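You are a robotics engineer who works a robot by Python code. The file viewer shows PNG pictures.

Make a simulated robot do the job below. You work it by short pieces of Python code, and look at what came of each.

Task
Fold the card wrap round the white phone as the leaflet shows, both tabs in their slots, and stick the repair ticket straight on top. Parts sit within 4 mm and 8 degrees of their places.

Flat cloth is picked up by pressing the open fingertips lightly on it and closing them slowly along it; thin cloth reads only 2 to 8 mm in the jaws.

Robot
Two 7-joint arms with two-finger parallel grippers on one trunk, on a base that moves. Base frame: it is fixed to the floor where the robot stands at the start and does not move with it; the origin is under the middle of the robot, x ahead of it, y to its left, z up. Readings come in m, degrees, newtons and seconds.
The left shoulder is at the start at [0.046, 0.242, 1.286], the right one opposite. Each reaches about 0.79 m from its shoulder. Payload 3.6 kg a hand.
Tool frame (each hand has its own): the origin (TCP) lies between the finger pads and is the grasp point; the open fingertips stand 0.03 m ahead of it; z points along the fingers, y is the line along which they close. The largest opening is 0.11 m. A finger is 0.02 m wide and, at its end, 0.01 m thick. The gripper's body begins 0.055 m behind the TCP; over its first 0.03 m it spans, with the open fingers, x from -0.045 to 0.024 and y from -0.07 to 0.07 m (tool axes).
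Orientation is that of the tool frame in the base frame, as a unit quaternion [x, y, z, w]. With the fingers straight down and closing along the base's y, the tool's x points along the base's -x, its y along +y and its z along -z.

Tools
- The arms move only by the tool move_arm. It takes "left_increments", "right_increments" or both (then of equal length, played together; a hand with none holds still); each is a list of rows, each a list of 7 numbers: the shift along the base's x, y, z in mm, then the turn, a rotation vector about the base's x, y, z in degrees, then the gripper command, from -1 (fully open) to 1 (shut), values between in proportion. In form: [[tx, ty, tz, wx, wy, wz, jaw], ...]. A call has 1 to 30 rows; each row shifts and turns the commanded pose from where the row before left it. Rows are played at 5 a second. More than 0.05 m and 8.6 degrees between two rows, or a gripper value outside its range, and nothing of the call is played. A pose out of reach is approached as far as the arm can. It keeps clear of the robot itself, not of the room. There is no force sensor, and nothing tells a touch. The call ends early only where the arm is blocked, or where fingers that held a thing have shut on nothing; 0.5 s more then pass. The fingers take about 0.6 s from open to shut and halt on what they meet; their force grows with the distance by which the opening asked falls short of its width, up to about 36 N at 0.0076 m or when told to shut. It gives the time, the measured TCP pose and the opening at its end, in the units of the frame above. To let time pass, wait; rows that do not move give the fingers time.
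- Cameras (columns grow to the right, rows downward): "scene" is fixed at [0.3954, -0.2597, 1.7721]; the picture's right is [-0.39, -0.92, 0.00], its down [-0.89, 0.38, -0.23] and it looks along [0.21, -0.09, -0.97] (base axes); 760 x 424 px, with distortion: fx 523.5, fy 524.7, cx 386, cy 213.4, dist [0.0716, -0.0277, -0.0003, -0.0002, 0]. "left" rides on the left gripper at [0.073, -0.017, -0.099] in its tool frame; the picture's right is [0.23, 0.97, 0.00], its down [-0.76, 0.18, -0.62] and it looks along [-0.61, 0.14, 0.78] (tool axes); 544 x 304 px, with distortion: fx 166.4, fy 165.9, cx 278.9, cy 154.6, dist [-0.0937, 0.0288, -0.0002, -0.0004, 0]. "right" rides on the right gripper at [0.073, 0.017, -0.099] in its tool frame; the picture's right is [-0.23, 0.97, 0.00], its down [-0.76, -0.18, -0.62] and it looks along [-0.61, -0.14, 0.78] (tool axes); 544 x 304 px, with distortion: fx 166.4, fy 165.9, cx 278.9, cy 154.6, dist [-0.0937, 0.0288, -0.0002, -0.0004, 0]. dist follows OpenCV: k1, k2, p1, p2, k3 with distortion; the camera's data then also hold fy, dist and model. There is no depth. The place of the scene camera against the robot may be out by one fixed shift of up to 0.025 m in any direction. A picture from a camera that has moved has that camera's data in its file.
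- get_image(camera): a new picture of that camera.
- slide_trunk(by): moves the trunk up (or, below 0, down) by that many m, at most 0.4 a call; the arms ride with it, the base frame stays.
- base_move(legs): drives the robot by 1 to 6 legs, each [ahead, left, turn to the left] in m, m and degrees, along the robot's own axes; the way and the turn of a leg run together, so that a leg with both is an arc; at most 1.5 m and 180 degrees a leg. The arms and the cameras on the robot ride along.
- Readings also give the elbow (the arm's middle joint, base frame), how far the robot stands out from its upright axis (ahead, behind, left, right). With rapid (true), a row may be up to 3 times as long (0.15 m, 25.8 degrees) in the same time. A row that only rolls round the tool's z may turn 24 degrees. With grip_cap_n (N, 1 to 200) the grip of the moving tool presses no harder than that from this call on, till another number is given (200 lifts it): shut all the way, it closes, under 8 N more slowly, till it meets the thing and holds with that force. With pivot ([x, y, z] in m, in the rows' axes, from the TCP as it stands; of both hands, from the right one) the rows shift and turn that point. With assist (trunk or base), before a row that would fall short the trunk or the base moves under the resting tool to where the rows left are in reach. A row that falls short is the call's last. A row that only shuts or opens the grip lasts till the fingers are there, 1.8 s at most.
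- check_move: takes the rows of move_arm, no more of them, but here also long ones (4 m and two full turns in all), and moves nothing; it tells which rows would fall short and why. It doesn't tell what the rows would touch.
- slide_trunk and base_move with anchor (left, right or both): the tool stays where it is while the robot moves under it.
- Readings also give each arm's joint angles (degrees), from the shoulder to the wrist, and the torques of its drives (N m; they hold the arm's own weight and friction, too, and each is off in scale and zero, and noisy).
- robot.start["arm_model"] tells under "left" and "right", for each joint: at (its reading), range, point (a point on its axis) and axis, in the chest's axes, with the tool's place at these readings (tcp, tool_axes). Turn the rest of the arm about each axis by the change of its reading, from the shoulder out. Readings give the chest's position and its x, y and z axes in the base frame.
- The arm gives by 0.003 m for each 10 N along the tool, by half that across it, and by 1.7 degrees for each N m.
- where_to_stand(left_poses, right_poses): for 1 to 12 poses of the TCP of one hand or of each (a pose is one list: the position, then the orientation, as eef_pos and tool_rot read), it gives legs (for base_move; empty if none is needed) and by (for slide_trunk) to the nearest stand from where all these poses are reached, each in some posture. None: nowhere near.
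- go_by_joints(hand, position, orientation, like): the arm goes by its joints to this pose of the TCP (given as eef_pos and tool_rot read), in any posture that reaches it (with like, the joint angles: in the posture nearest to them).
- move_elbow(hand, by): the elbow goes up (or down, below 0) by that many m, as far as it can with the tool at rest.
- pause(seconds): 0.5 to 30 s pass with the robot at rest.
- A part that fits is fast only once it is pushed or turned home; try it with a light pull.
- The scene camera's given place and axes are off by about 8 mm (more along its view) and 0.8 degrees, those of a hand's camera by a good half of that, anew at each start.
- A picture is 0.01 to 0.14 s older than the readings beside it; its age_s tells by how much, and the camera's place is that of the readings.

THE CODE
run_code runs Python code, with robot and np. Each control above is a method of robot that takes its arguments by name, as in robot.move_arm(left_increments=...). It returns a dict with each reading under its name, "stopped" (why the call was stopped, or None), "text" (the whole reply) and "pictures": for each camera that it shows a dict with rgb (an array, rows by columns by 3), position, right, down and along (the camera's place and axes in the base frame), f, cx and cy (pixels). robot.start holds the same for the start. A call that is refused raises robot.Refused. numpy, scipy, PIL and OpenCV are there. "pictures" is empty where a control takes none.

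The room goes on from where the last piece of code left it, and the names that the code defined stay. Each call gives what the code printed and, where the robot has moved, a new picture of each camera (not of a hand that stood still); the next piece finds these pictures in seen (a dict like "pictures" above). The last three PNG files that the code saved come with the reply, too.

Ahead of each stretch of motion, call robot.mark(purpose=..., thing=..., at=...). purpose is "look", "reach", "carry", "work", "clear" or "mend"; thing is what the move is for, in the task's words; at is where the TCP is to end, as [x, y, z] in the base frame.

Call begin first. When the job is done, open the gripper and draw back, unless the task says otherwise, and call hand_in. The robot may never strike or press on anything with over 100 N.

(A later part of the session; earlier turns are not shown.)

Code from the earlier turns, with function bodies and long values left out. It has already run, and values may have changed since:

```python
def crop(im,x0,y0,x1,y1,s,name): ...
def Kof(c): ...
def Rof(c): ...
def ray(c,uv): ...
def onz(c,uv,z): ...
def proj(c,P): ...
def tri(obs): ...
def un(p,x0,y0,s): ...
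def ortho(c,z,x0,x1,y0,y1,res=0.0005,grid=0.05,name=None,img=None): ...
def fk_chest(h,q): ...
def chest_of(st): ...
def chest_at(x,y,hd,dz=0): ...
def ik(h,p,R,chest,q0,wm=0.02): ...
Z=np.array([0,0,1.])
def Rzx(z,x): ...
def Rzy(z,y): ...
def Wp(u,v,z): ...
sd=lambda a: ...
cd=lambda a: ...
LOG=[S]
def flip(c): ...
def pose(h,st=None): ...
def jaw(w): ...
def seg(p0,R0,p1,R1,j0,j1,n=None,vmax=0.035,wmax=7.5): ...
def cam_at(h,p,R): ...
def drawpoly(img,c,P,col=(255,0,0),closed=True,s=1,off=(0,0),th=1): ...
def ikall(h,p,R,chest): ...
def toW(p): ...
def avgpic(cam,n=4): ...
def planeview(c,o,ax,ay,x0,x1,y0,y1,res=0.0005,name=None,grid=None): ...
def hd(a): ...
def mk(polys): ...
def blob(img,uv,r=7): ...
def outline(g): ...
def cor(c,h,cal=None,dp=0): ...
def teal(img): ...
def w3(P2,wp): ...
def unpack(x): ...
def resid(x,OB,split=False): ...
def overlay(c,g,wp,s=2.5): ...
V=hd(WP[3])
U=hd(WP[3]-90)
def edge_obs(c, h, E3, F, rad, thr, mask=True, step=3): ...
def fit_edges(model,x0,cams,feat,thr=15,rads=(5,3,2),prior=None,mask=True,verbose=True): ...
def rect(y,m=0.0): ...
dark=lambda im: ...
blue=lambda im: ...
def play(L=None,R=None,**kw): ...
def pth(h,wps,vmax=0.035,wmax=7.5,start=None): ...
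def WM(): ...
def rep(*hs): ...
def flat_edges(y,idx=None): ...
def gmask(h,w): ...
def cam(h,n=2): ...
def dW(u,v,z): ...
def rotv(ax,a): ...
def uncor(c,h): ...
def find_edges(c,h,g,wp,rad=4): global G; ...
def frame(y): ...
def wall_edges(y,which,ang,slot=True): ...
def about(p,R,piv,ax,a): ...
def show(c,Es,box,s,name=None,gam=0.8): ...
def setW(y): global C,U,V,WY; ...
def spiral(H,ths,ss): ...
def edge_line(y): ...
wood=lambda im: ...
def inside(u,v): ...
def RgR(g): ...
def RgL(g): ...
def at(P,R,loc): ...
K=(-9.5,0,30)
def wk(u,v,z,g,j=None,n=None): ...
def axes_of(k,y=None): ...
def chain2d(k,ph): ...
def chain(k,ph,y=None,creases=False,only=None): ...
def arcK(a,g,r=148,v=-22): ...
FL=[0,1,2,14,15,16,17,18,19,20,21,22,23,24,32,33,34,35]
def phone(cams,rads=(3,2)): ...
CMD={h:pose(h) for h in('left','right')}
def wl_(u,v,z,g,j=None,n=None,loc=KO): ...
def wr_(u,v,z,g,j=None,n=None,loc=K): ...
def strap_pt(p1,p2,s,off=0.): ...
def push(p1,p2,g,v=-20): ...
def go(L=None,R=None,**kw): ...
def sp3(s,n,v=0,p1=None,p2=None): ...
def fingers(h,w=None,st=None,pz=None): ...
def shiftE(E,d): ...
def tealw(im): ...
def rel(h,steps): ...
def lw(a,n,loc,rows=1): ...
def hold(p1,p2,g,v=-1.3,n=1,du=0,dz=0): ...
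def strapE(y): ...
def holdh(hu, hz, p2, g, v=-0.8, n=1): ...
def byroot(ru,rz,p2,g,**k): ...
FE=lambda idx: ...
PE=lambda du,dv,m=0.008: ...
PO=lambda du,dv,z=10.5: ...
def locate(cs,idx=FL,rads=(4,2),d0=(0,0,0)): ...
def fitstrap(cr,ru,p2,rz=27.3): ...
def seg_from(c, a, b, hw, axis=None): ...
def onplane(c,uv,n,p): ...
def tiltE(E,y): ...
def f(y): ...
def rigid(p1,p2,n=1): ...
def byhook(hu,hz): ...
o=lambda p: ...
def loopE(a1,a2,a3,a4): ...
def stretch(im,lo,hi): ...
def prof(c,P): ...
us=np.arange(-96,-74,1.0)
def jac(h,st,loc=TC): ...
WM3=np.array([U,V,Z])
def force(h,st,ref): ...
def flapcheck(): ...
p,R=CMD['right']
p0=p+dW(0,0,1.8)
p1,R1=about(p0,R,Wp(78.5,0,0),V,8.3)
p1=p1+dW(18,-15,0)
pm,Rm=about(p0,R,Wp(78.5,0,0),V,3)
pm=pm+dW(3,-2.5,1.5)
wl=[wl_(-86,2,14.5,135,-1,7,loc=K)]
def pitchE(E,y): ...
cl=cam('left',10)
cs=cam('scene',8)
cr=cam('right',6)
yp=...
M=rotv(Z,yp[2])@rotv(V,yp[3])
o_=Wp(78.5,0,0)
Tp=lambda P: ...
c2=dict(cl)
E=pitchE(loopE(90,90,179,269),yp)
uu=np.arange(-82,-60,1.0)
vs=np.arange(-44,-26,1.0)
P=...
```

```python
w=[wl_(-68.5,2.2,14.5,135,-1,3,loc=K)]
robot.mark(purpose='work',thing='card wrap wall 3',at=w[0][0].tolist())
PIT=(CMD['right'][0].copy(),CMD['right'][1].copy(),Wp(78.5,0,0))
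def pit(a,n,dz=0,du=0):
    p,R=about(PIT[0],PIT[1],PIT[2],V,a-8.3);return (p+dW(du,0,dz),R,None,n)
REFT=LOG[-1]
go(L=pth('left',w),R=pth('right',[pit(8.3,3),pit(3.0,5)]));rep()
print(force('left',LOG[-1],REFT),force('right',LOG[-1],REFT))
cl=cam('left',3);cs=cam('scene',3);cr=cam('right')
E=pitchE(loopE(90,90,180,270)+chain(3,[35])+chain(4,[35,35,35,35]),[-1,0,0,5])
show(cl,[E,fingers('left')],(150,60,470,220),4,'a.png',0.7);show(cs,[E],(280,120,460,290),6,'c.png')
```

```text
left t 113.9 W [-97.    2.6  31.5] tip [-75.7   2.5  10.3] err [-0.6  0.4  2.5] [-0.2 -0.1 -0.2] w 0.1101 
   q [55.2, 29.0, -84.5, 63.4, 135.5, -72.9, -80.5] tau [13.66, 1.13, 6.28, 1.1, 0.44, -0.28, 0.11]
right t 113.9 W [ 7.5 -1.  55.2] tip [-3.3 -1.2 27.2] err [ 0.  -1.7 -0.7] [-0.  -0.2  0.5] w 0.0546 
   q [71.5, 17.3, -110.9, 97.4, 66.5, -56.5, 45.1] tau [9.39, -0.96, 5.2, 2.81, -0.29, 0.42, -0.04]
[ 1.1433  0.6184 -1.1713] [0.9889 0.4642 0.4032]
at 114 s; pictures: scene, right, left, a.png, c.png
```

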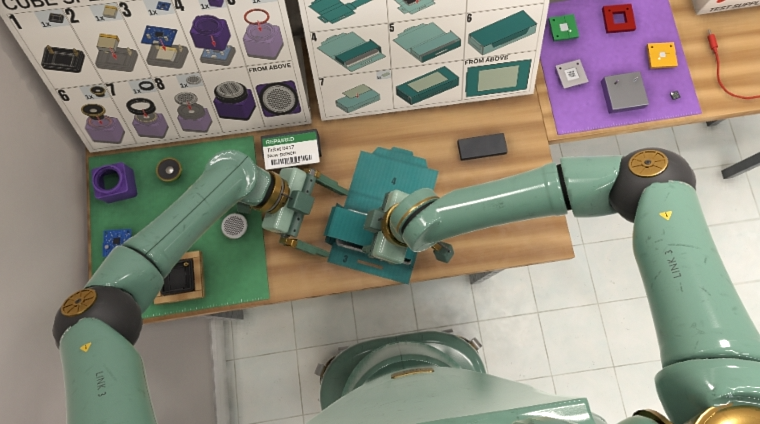

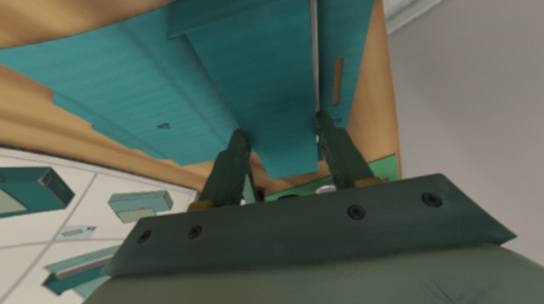

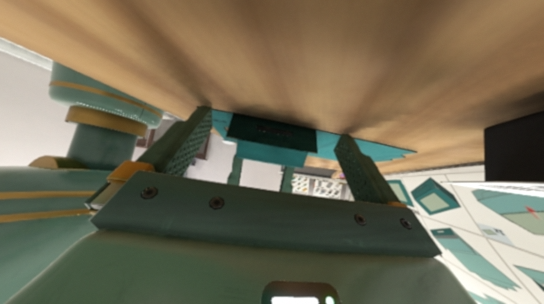

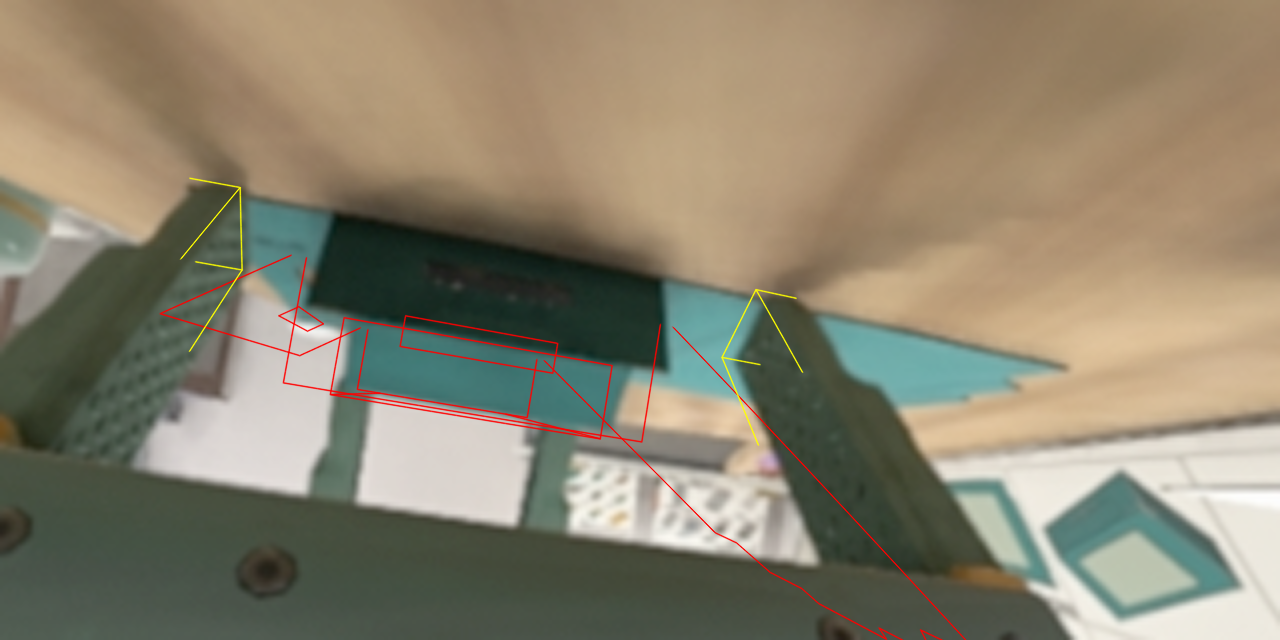

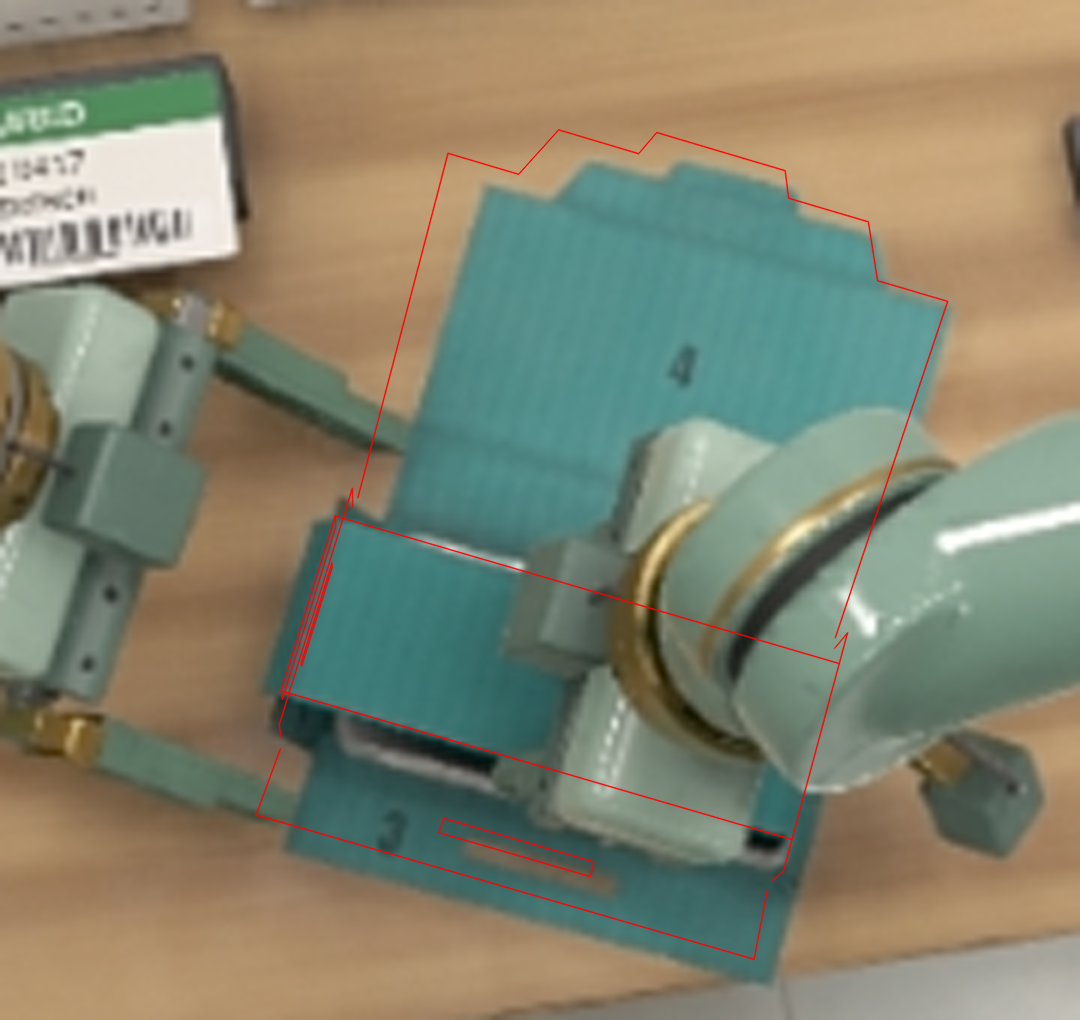

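```python
cl=cam('left',10);cs=cam('scene',8);cr=cam('right',6)
ws=locate(cs,d0=(8,-1,0),rads=(5,3,2));setW(ws)
c2=dict(cl);c2['rgb']=stretch(cl['rgb'],0,110)
planeview(c2,Wp(-90,0,0),-V,Z,-0.05,0.05,-0.005,0.05,0.00008,'a.png',0.005)
planeview(cs,Wp(0,0,25),U,V,-0.11,0.09,-0.075,0.05,0.00013,'b.png',0.01)
print(toW(cs['position']),toW(cl['position']),toW(cr['position']))
E=loopE(62,105,176,245);print(chain2d(2,[105,176,245]),chain2d(1,[62]))
show(cr,[E],(150,0,400,200),5,'c.png')
```

```text
[(90, 0.1)]
wrap [7.8238 0.0514 0.    ] -38.65113461635426
[  62.2922 -168.4783  965.6015] [-222.1284   -9.718    49.4524] [ 97.2181 -14.3808 117.2985]
[[ 78.5      0.75  ]
 [ 71.6154  26.4436]
 [-87.3963  37.5628]
 [-93.9891  23.4244]] [[78.5     0.75  ]
 [90.6593 23.6183]]
at 114 s; pictures: a.png, b.png, c.png
```

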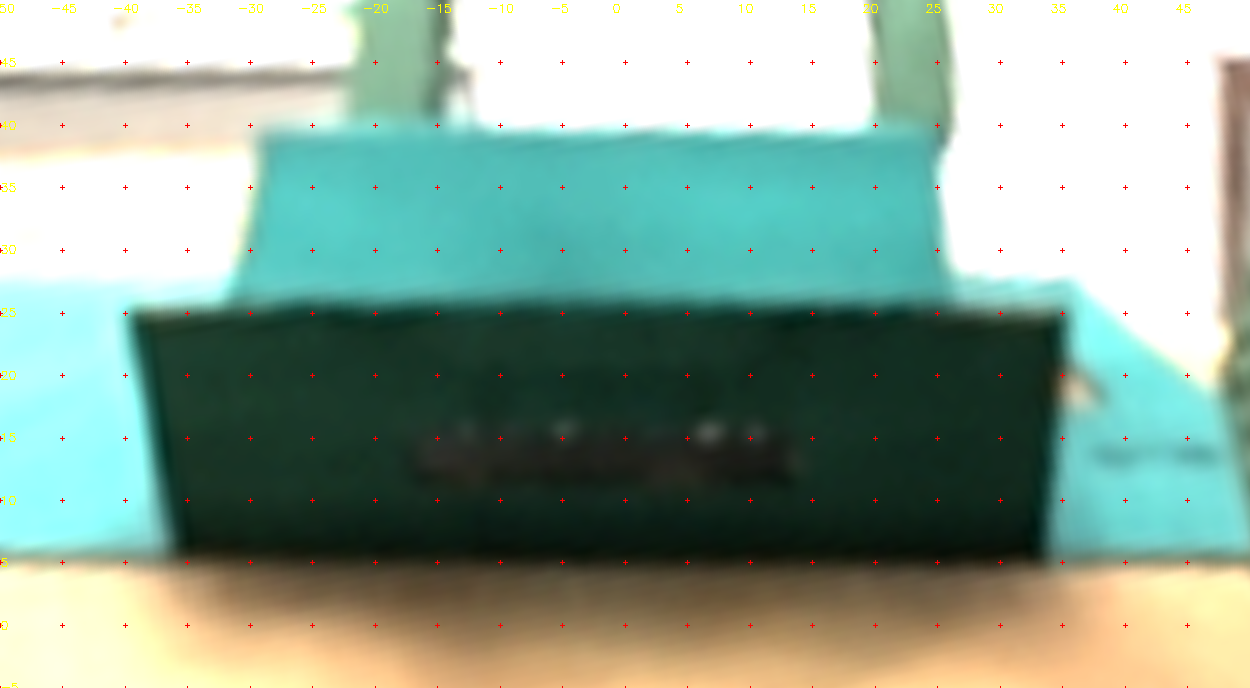

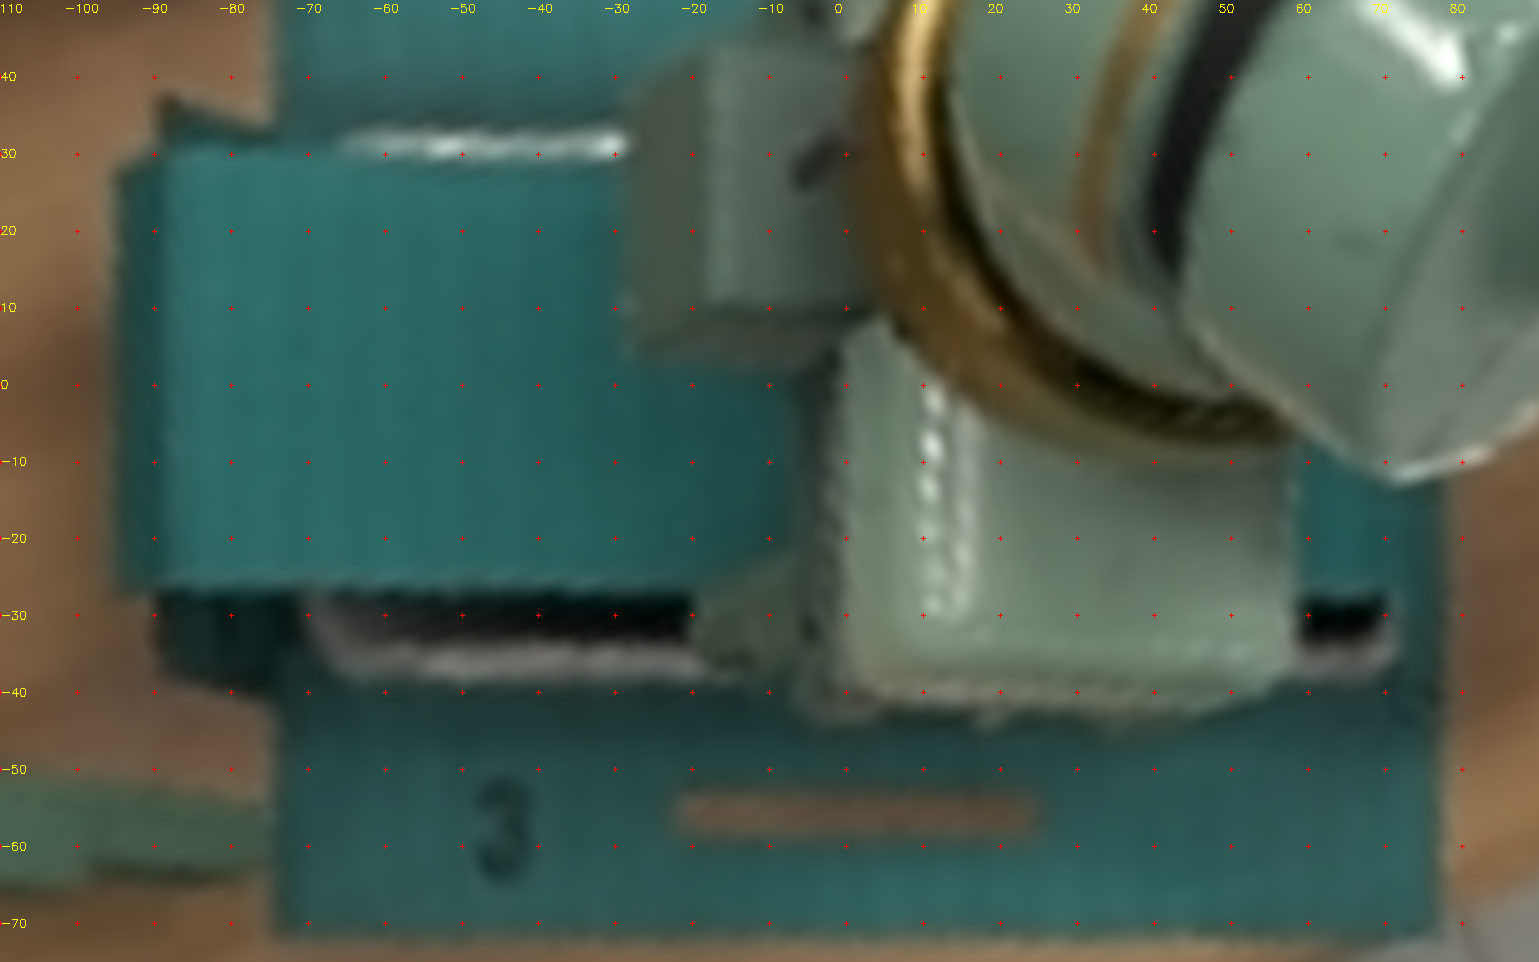

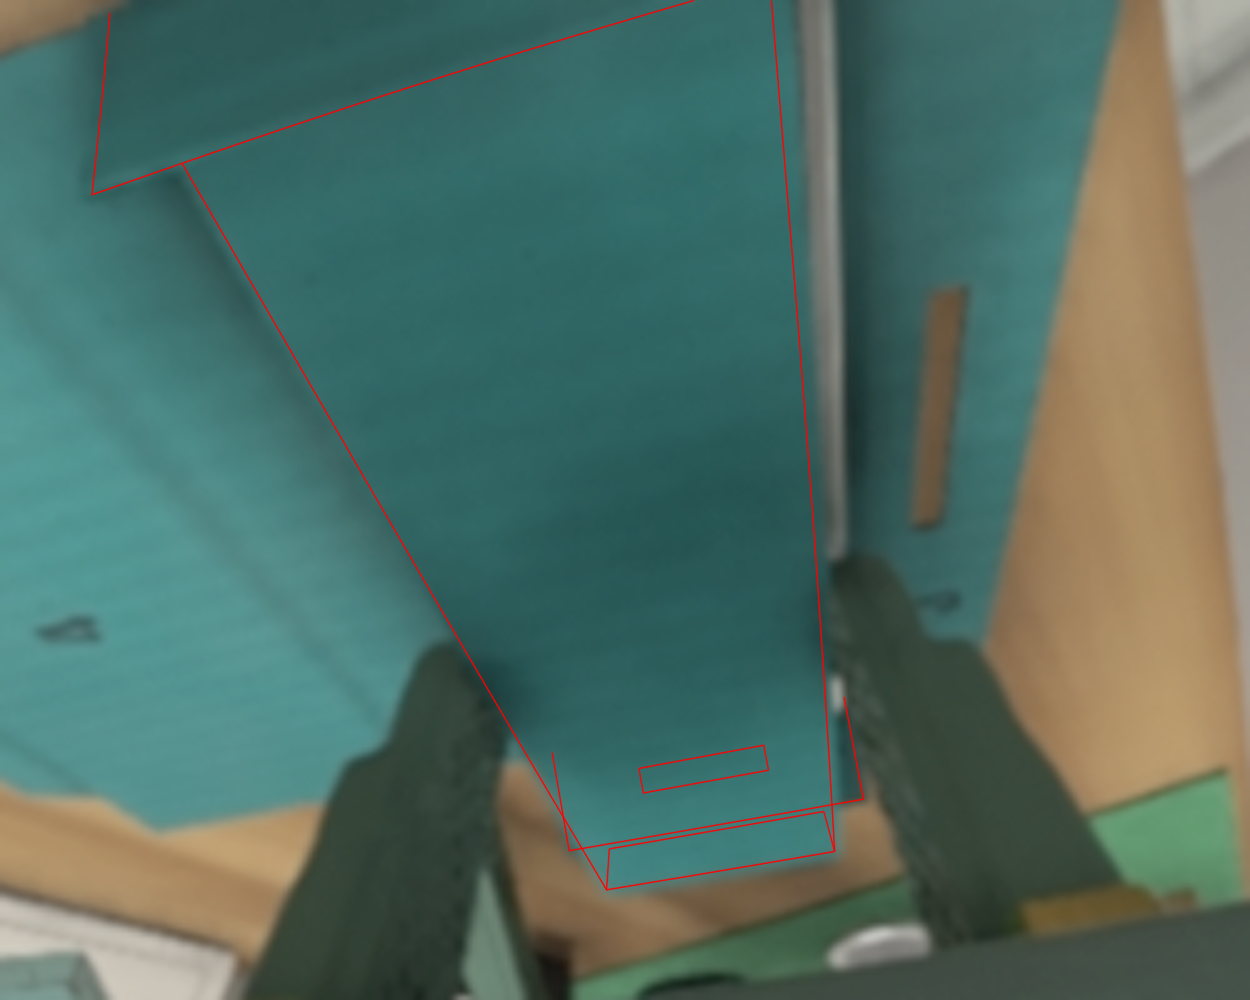

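```python
def favg(h,n):
    c=cam(h,1);c['rgb']=np.mean([robot.get_image(camera=h)['pictures'][h]['rgb'].astype(np.float32) for _ in range(n)],0);return c
cf=favg('left',24)
c2=dict(cf);c2['rgb']=stretch(cf['rgb'],3,32)
planeview(c2,Wp(-90,0,0),-V,Z,-0.05,0.05,-0.005,0.05,0.00008,'a.png',0.005)
zz=np.arange(8,44,1.0);print(zz)
for vv in [(-8,10),(-25,-19),(20,27),(-34,-30),(33,37)]:
    P=np.array([[Wp(-90,v,z) for v in np.arange(*vv,0.5)] for z in zz]);print(vv,prof(cf,P).mean(1)[:,1].round())
# stored pictures of the earlier states
ims=[]
for i in(-7,-6,-4,-3,-2):
    s=LOG[i];print(i,s['t'],list(s['pictures']))
```

```text
[ 8.  9. 10. 11. 12. 13. 14. 15. 16. 17. 18. 19. 20. 21. 22. 23. 24. 25. 26. 27. 28. 29. 30. 31. 32. 33. 34. 35. 36. 37. 38. 39. 40. 41. 42. 43.]
(-8, 10) [ 13.  15.  17.  16.  15.  15.  16.  20.  23.  21.  20.  20.  20.  23.  24.  24.  25.  32.  54.  74.  80.  81.  82.  82.  84.  85.  86.  86.  85.  84.  82.
  88. 131. 179. 189. 188.]
(-25, -19) [13. 15. 17. 18. 18. 18. 19. 20. 20. 21. 20. 20. 20. 20. 20. 20. 21. 32. 59. 77. 80. 80. 81. 83. 85. 85. 86. 86. 84. 82. 79. 81. 85. 82. 82. 82.]
(20, 27) [ 15.  17.  20.  22.  22.  22.  23.  24.  24.  25.  25.  25.  24.  24.  24.  24.  23.  32.  60.  83.  88.  88.  89.  89.  90.  91.  90.  89.  87.  86.  84.
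  90. 101. 101.  96.  86.]
(-34, -30) [ 20.  22.  22.  23.  22.  22.  22.  22.  21.  20.  19.  19.  20.  20.  20.  20.  27.  56.  89. 103. 140. 208. 221. 194. 176. 177. 179. 181. 183. 183. 184.
 185. 185. 186. 187. 187.]
(33, 37) [ 23.  23.  24.  24.  24.  23.  23.  24.  26.  27.  27.  27.  27.  27.  28.  27.  29.  57. 107. 136. 145. 154. 156. 155. 155. 155. 154. 159. 164. 146. 112.
 100. 100. 100.  95.  77.]
-7 102.9 []
-6 104.0 []
-4 108.7 []
-3 110.0 []
-2 111.9 []
at 114 s; pictures: a.png
```

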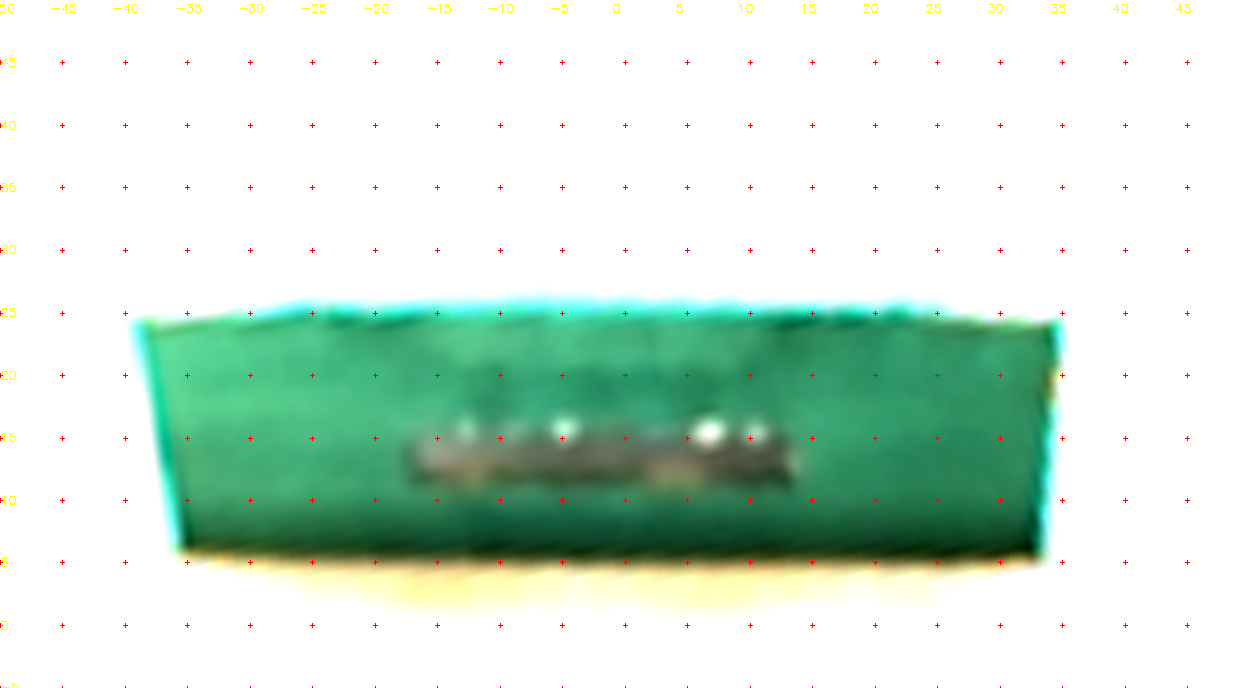

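```python
w=[wl_(-70,1,6,124,jaw(0.096),4),wl_(-69.5,1,-2.5,124,None,2)]
REF=(CMD['right'][0]+dW(0,0,-1.0),CMD['right'][1].copy(),chain2d(2,[105.3,176.0]),176.0)
tg=rigid(*byhook(-80.6,31.2),n=5);tg=(tg[0]+dW(0,-0.6,0),)+tg[1:]
print(byhook(-80.6,31.2),toW(tg[0]))
robot.mark(purpose='mend',thing='card wrap strap',at=tg[0].tolist())
go(L=pth('left',w),R=pth('right',[(None,None,None,7),tg]));rep()
cl=favg('left',8);cs=cam('scene',6);cr=cam('right')
ws=locate(cs);setW(ws)
def look1(hi=70,uu=-82):
    c2=dict(cl);c2['rgb']=stretch(cl['rgb'],2,hi)
    planeview(c2,Wp(uu,0,0),-V,Z,-0.045,0.045,-0.005,0.040,0.00008,'a.png',0.005)
    planeview(cs,Wp(0,0,12),U,V,-0.10,0.09,-0.045,0.045,0.00013,'b.png',0.005*2)
    P=np.array([[Wp(u,v,12) for v in np.arange(-22,22,1.0)] for u in us]);print(us);print(prof(cs,P).mean(1).T.round())
look1()
show(cr,[loopE(85,90,178.6,245)],(150,0,400,200),5,'c.png')
```

```text
[ 89.454  178.6156] [ 5.7115  0.0648 52.4961]
left t 116.9 W [-79.2   1.7  32.3] tip [-62.4   1.7   7.5] err [-0.8  0.7  4.6] [-0.2 -0.2 -0. ] w 0.0959 
   q [60.9, 29.2, -94.0, 75.2, 120.0, -62.2, -65.4] tau [13.29, 1.3, 5.57, 0.04, -0.35, 0.06, 0.12]
right t 116.9 W [ 6.4  0.2 53.9] tip [-3.1  0.1 25.4] err [0.7 0.1 1.4] [-0.1 -0.4  0.3] w 0.0546 
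   q [73.1, 16.4, -112.8, 96.8, 69.8, -57.4, 45.2] tau [8.49, -2.81, 4.34, 2.63, 0.11, 0.56, 0.08]
[(86, 0.12)]
wrap [-0.4013 -0.1594  0.    ] -38.80507246491791
[-96. -95. -94. -93. -92. -91. -90. -89. -88. -87. -86. -85. -84. -83. -82. -81. -80. -79. -78. -77. -76. -75.]
[[65. 62. 57. 53. 48. 43. 38. 35. 33. 32. 31. 30. 29. 30. 31. 33. 35. 36. 36. 37. 37. 37.]
 [70. 71. 73. 74. 74. 74. 72. 71. 71. 71. 71. 70. 69. 70. 72. 75. 78. 80. 82. 84. 86. 86.]
 [56. 59. 62. 65. 67. 68. 67. 67. 67. 68. 68. 67. 67. 67. 69. 72. 75. 77. 79. 81. 83. 83.]]
at 117 s; pictures: scene, right, left, a.png, b.png, c.png
```

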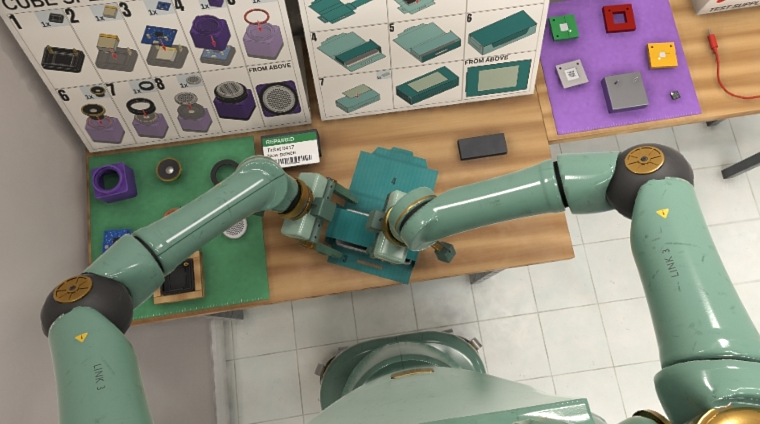

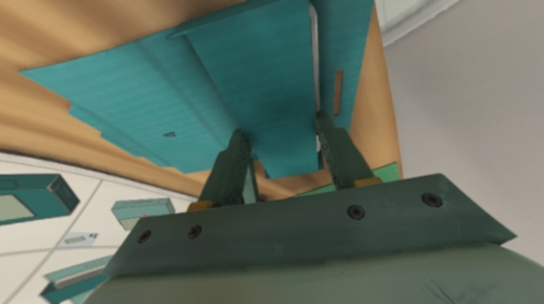

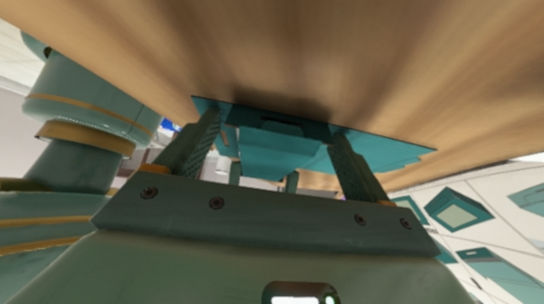

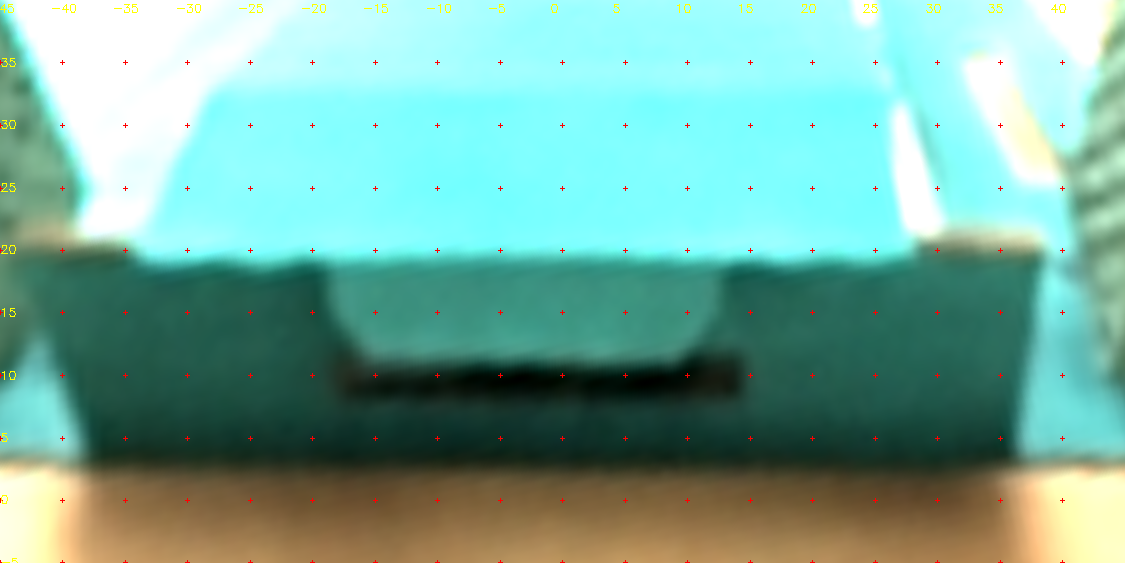

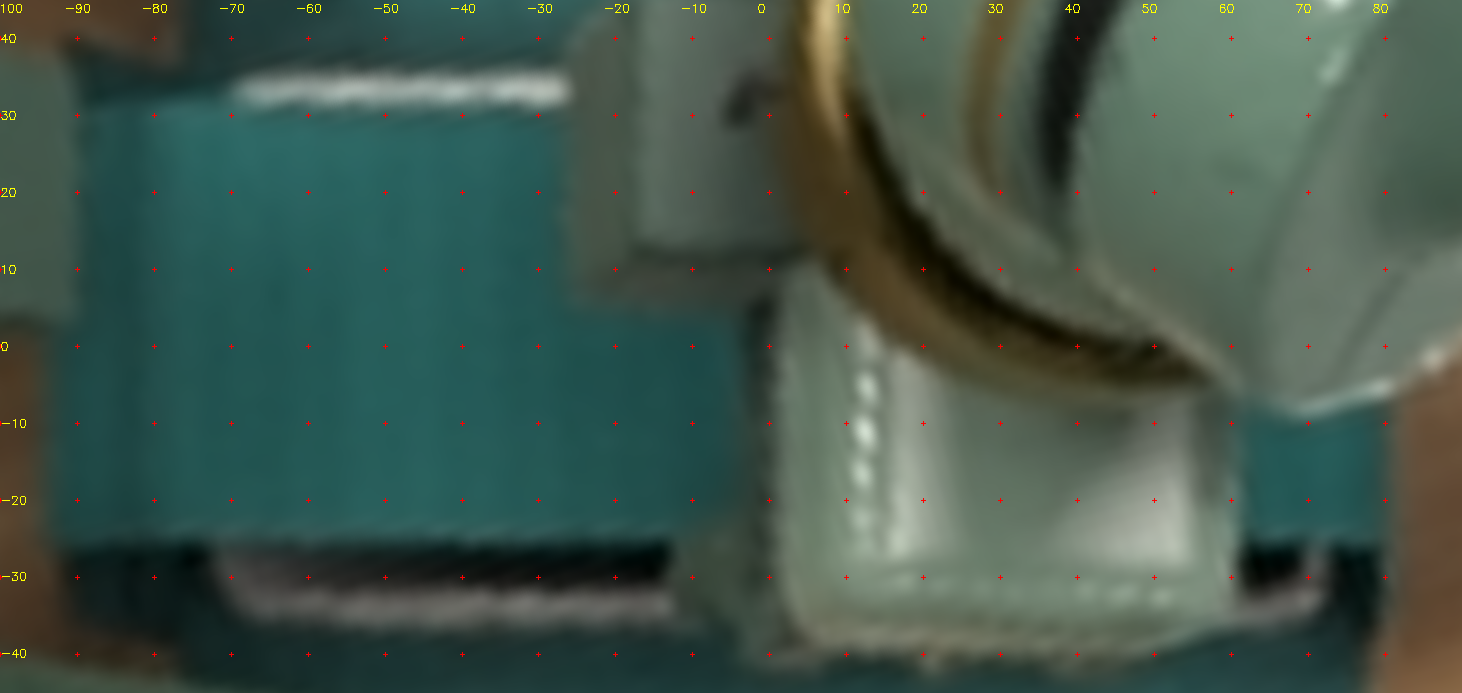

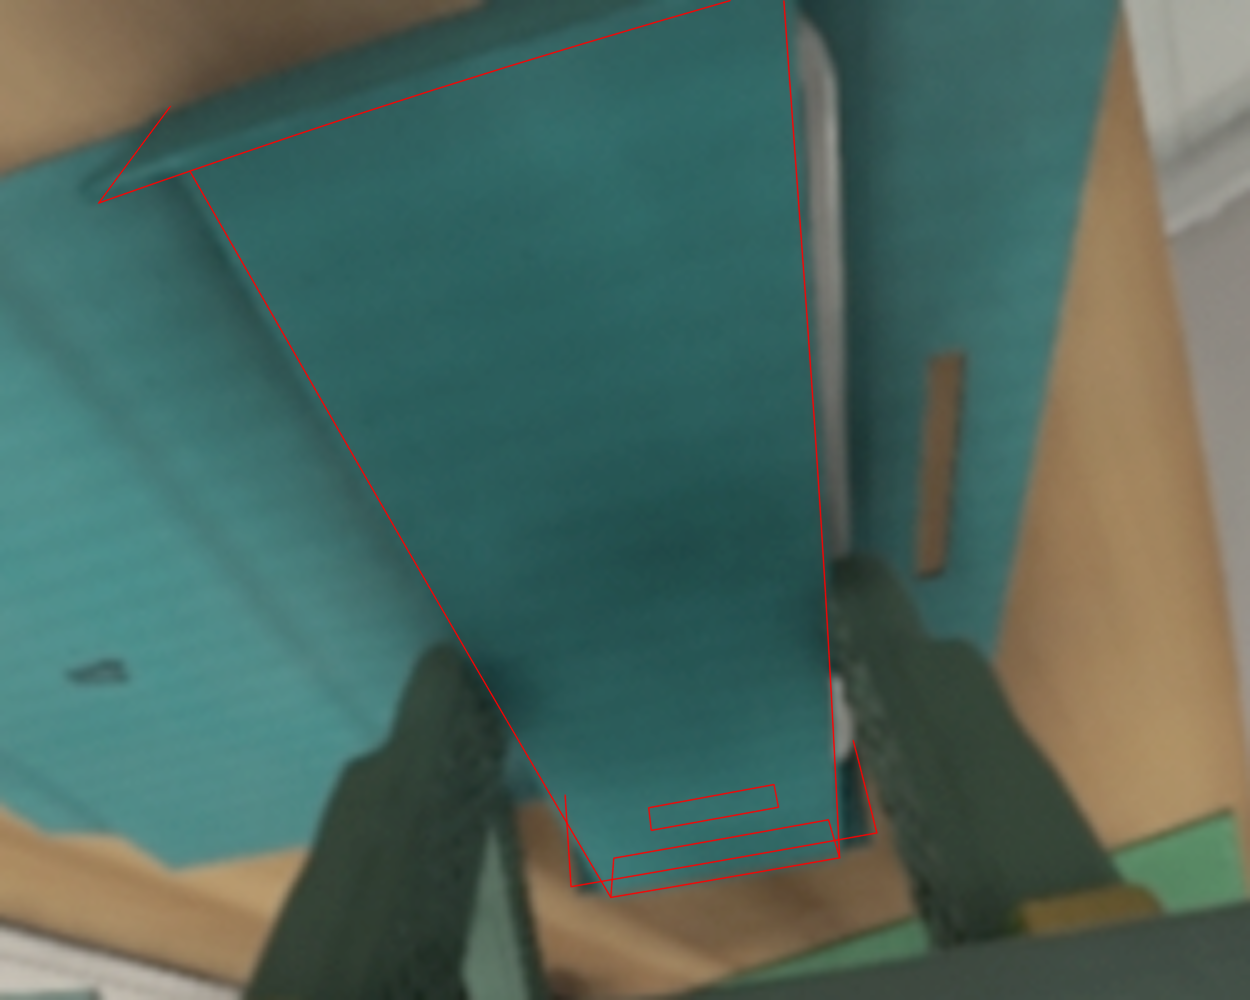

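```python
w=[wl_(-73,1,5,124,None,1),wl_(-92,1,14,124,jaw(0.088),3,loc=K),wl_(-90,1,14.5,124,jaw(0.0625),3,loc=K),wl_(-85,1,15.3,124,None,2,loc=K),wl_(-77,1,16.8,124,None,4,loc=K)]
robot.mark(purpose='mend',thing='card wrap wall 1',at=w[-1][0].tolist())
go(L=pth('left',w[:3]));REFT=LOG[-1]
go(L=pth('left',w[3:]));rep();print(force('left',LOG[-1],REFT),force('right',LOG[-1],REFT))
cl=favg('left',8);cs=cam('scene',6);cr=cam('right')
ws=locate(cs);setW(ws)
look1(90)
p,R=pose('left');print('K',toW(p+R@np.array(K)/1000))
show(cr,[loopE(90,90,178.6,245)],(150,0,400,200),5,'c.png')
```

```text
left t 120.4 W [-102.     0.2   38.3] tip [-85.1   0.   13.5] err [-0.3 -0.8  1.9] [-0.3 -0.2  0. ] w 0.0628 
   q [61.1, 31.3, -92.1, 74.4, 122.3, -65.4, -67.3] tau [13.87, 0.63, 6.55, 1.35, 0.32, -0.16, 0.09]
right t 120.4 W [ 6.5  0.1 53.8] tip [-3.  -0.  25.3] err [ 0.4 -0.1  1.3] [-0.1 -0.4  0.3] w 0.0546 
   q [73.1, 16.3, -112.8, 96.7, 69.8, -57.5, 45.3] tau [9.02, -0.81, 4.81, 2.08, -0.4, 0.26, 0.01]
[ 1.0585  0.5066 -0.6646] [-0.2472  0.288   0.5478]
[(93, 0.12)]
wrap [-0.0569 -0.2944  0.    ] -38.78081005274022
[-96. -95. -94. -93. -92. -91. -90. -89. -88. -87. -86. -85. -84. -83. -82. -81. -80. -79. -78. -77. -76. -75.]
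[[ 98.  96.  95.  92.  89.  82.  70.  53.  40.  32.  28.  25.  24.  26.  33.  41.  44.  44.  44.  45.  45.  44.]
 [ 75.  74.  73.  73.  74.  73.  69.  61.  57.  56.  57.  58.  59.  64.  74.  85.  92.  95.  98. 100. 101. 102.]
 [ 52.  51.  51.  52.  54.  56.  55.  51.  49.  50.  53.  54.  56.  61.  71.  82.  89.  92.  94.  97.  98.  99.]]
K [-77.2168   0.4017  18.814 ]
at 120 s; pictures: scene, left, a.png, b.png, c.png
```

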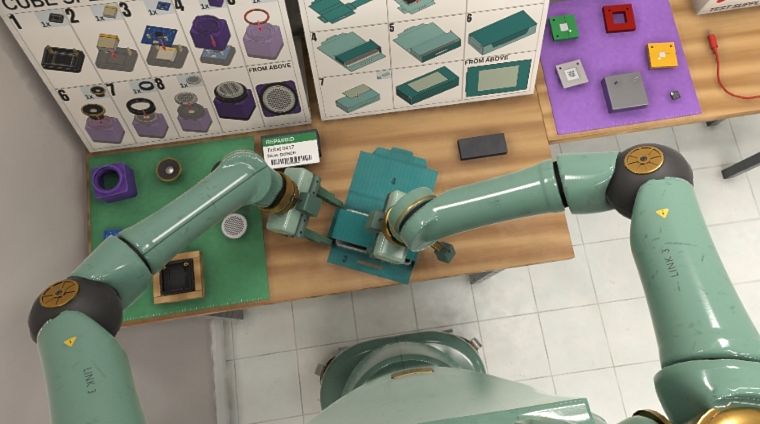

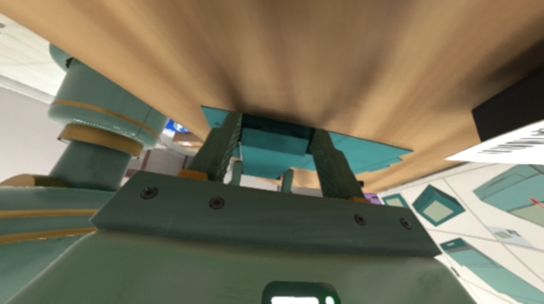

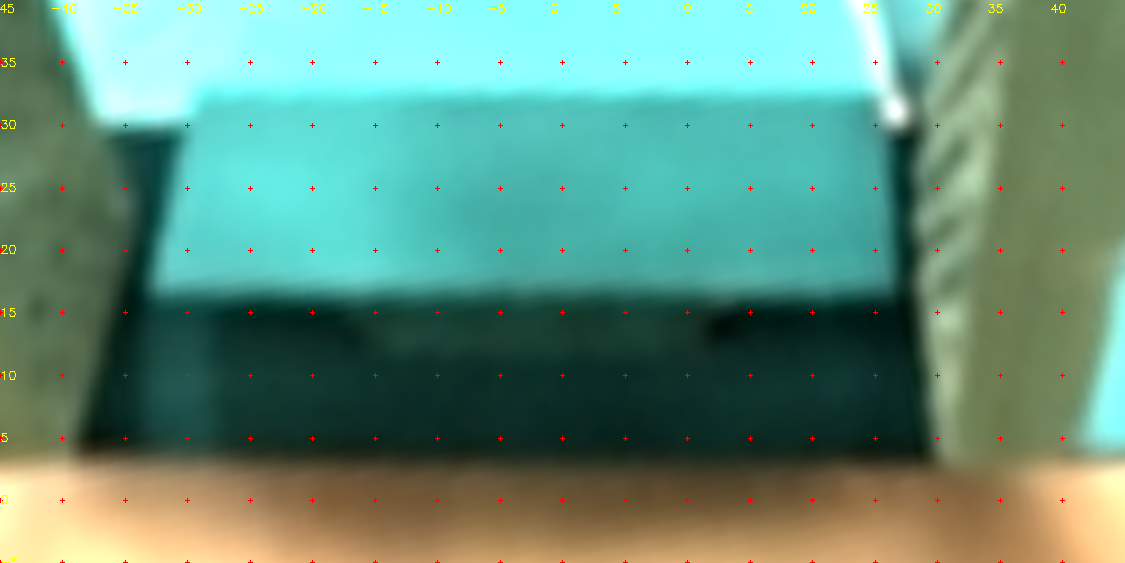

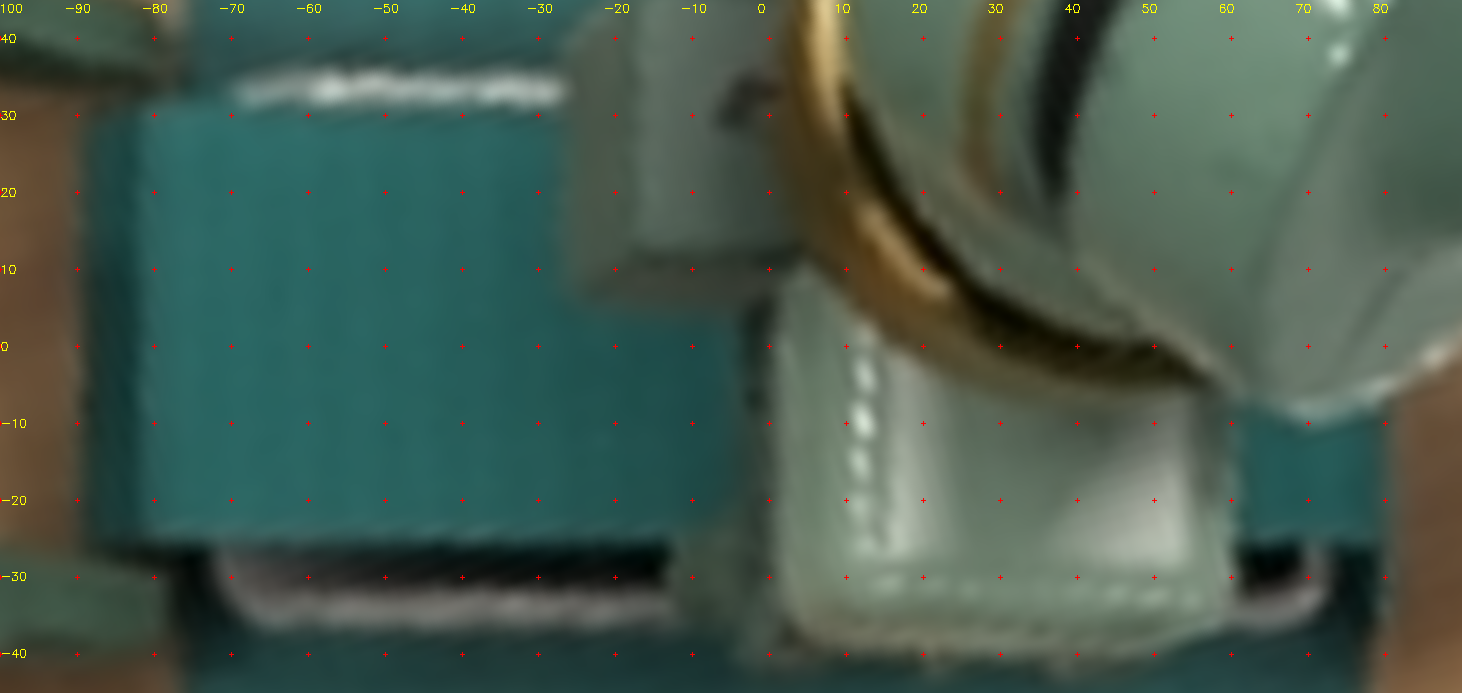

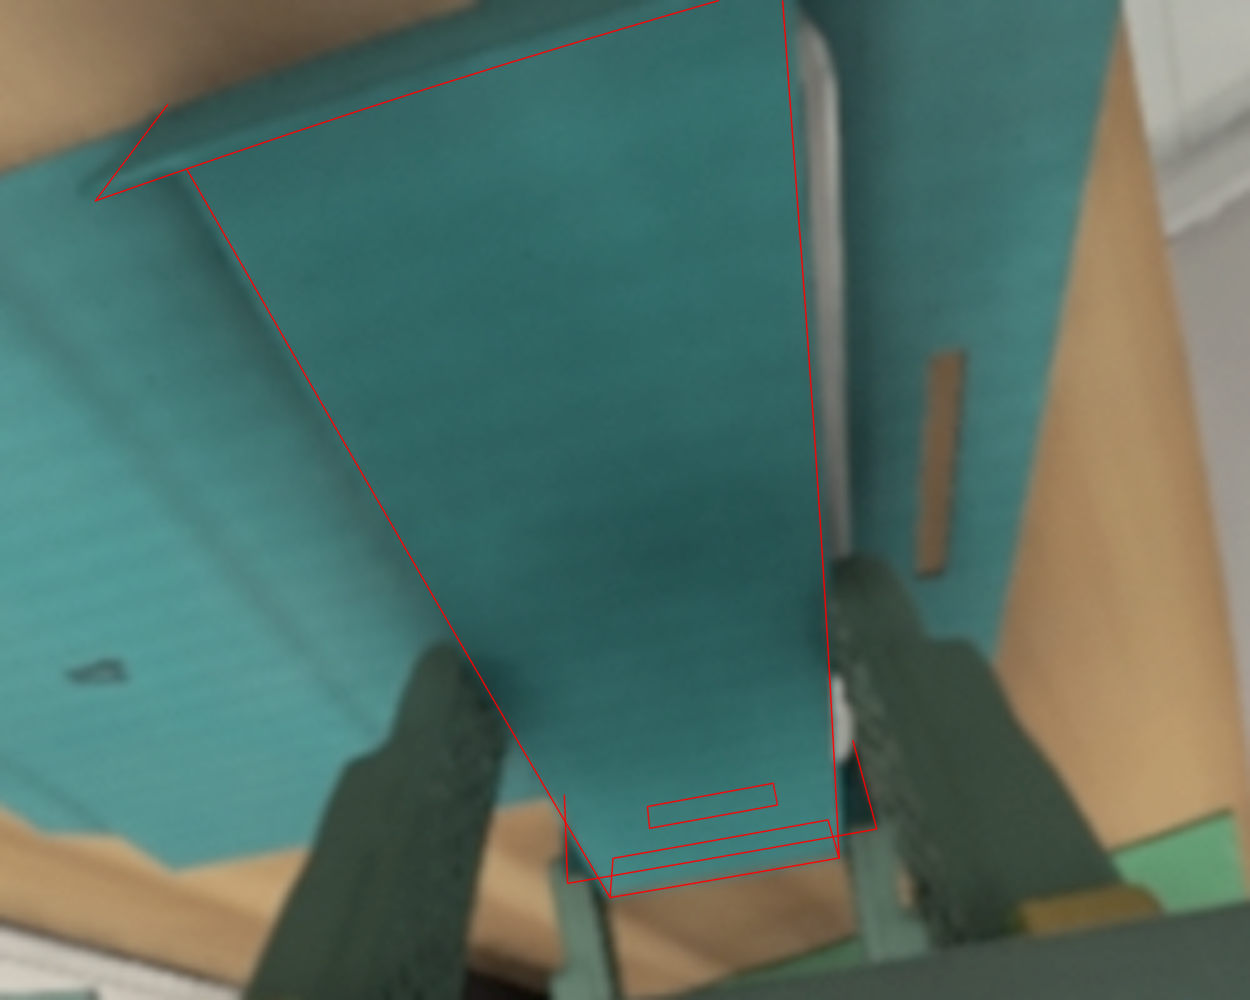

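```python
w=[wl_(-96,1,19.5,124,None,3,loc=K),wl_(-95,1,20,124,jaw(0.026),2,loc=K),wl_(-90,1,19.2,124,None,2,loc=K),wl_(-86,1,16.8,124,None,2,loc=K),wl_(-82.5,1,15.8,124,None,2,loc=K)]
robot.mark(purpose='mend',thing='card wrap tab',at=w[-1][0].tolist())
go(L=pth('left',w));rep();print(force('left',LOG[-1],REFT),force('right',LOG[-1],REFT))
def obs1(hi=70):
    global cl,cs,cr,ws
    cl=favg('left',10);cs=cam('scene',6);cr=cam('right')
    ws=locate(cs);setW(ws)
    look1(hi,-80)
    p,R=pose('left');print('K',toW(p+R@np.array(K)/1000))
obs1()
show(cr,[loopE(90,90,178.6,265)],(235,140,335,190),10,'c.png')
```

```text
left t 123.5 W [-107.2    0.4   37.9] tip [-90.3   0.3  13.1] err [-0.1 -0.6  2.5] [-0.3 -0.2  0.2] w 0.0256 
   q [61.7, 31.6, -93.2, 73.7, 123.7, -65.0, -68.7] tau [13.83, 0.68, 6.59, 1.51, 0.37, -0.18, 0.06]
right t 123.5 W [ 6.7  0.4 53.8] tip [-2.8  0.2 25.3] err [ 0.5 -0.1  1.3] [-0.1 -0.4  0.3] w 0.0546 
   q [73.0, 16.3, -112.8, 96.7, 69.7, -57.5, 45.3] tau [9.25, -1.5, 4.65, 2.1, -0.38, 0.13, 0.07]
[ 1.1528  0.2436 -0.2868] [0.2078 0.3148 0.7541]
[(94, 0.11)]
wrap [-0.0218  0.0253  0.    ] -38.80920183179998
[-96. -95. -94. -93. -92. -91. -90. -89. -88. -87. -86. -85. -84. -83. -82. -81. -80. -79. -78. -77. -76. -75.]
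[[ 65.  65.  65.  65.  64.  63.  62.  61.  60.  59.  56.  52.  45.  40.  42.  46.  46.  45.  44.  44.  45.  44.]
 [ 62.  62.  62.  62.  61.  60.  59.  58.  57.  57.  56.  55.  54.  57.  68.  81.  89.  93.  96.  98. 100. 101.]
 [ 46.  46.  47.  47.  46.  45.  45.  44.  44.  44.  44.  44.  45.  50.  62.  76.  85.  89.  93.  95.  97.  98.]]
K [-82.4681   0.2472  18.4207]
at 124 s; pictures: scene, left, a.png, b.png, c.png
```

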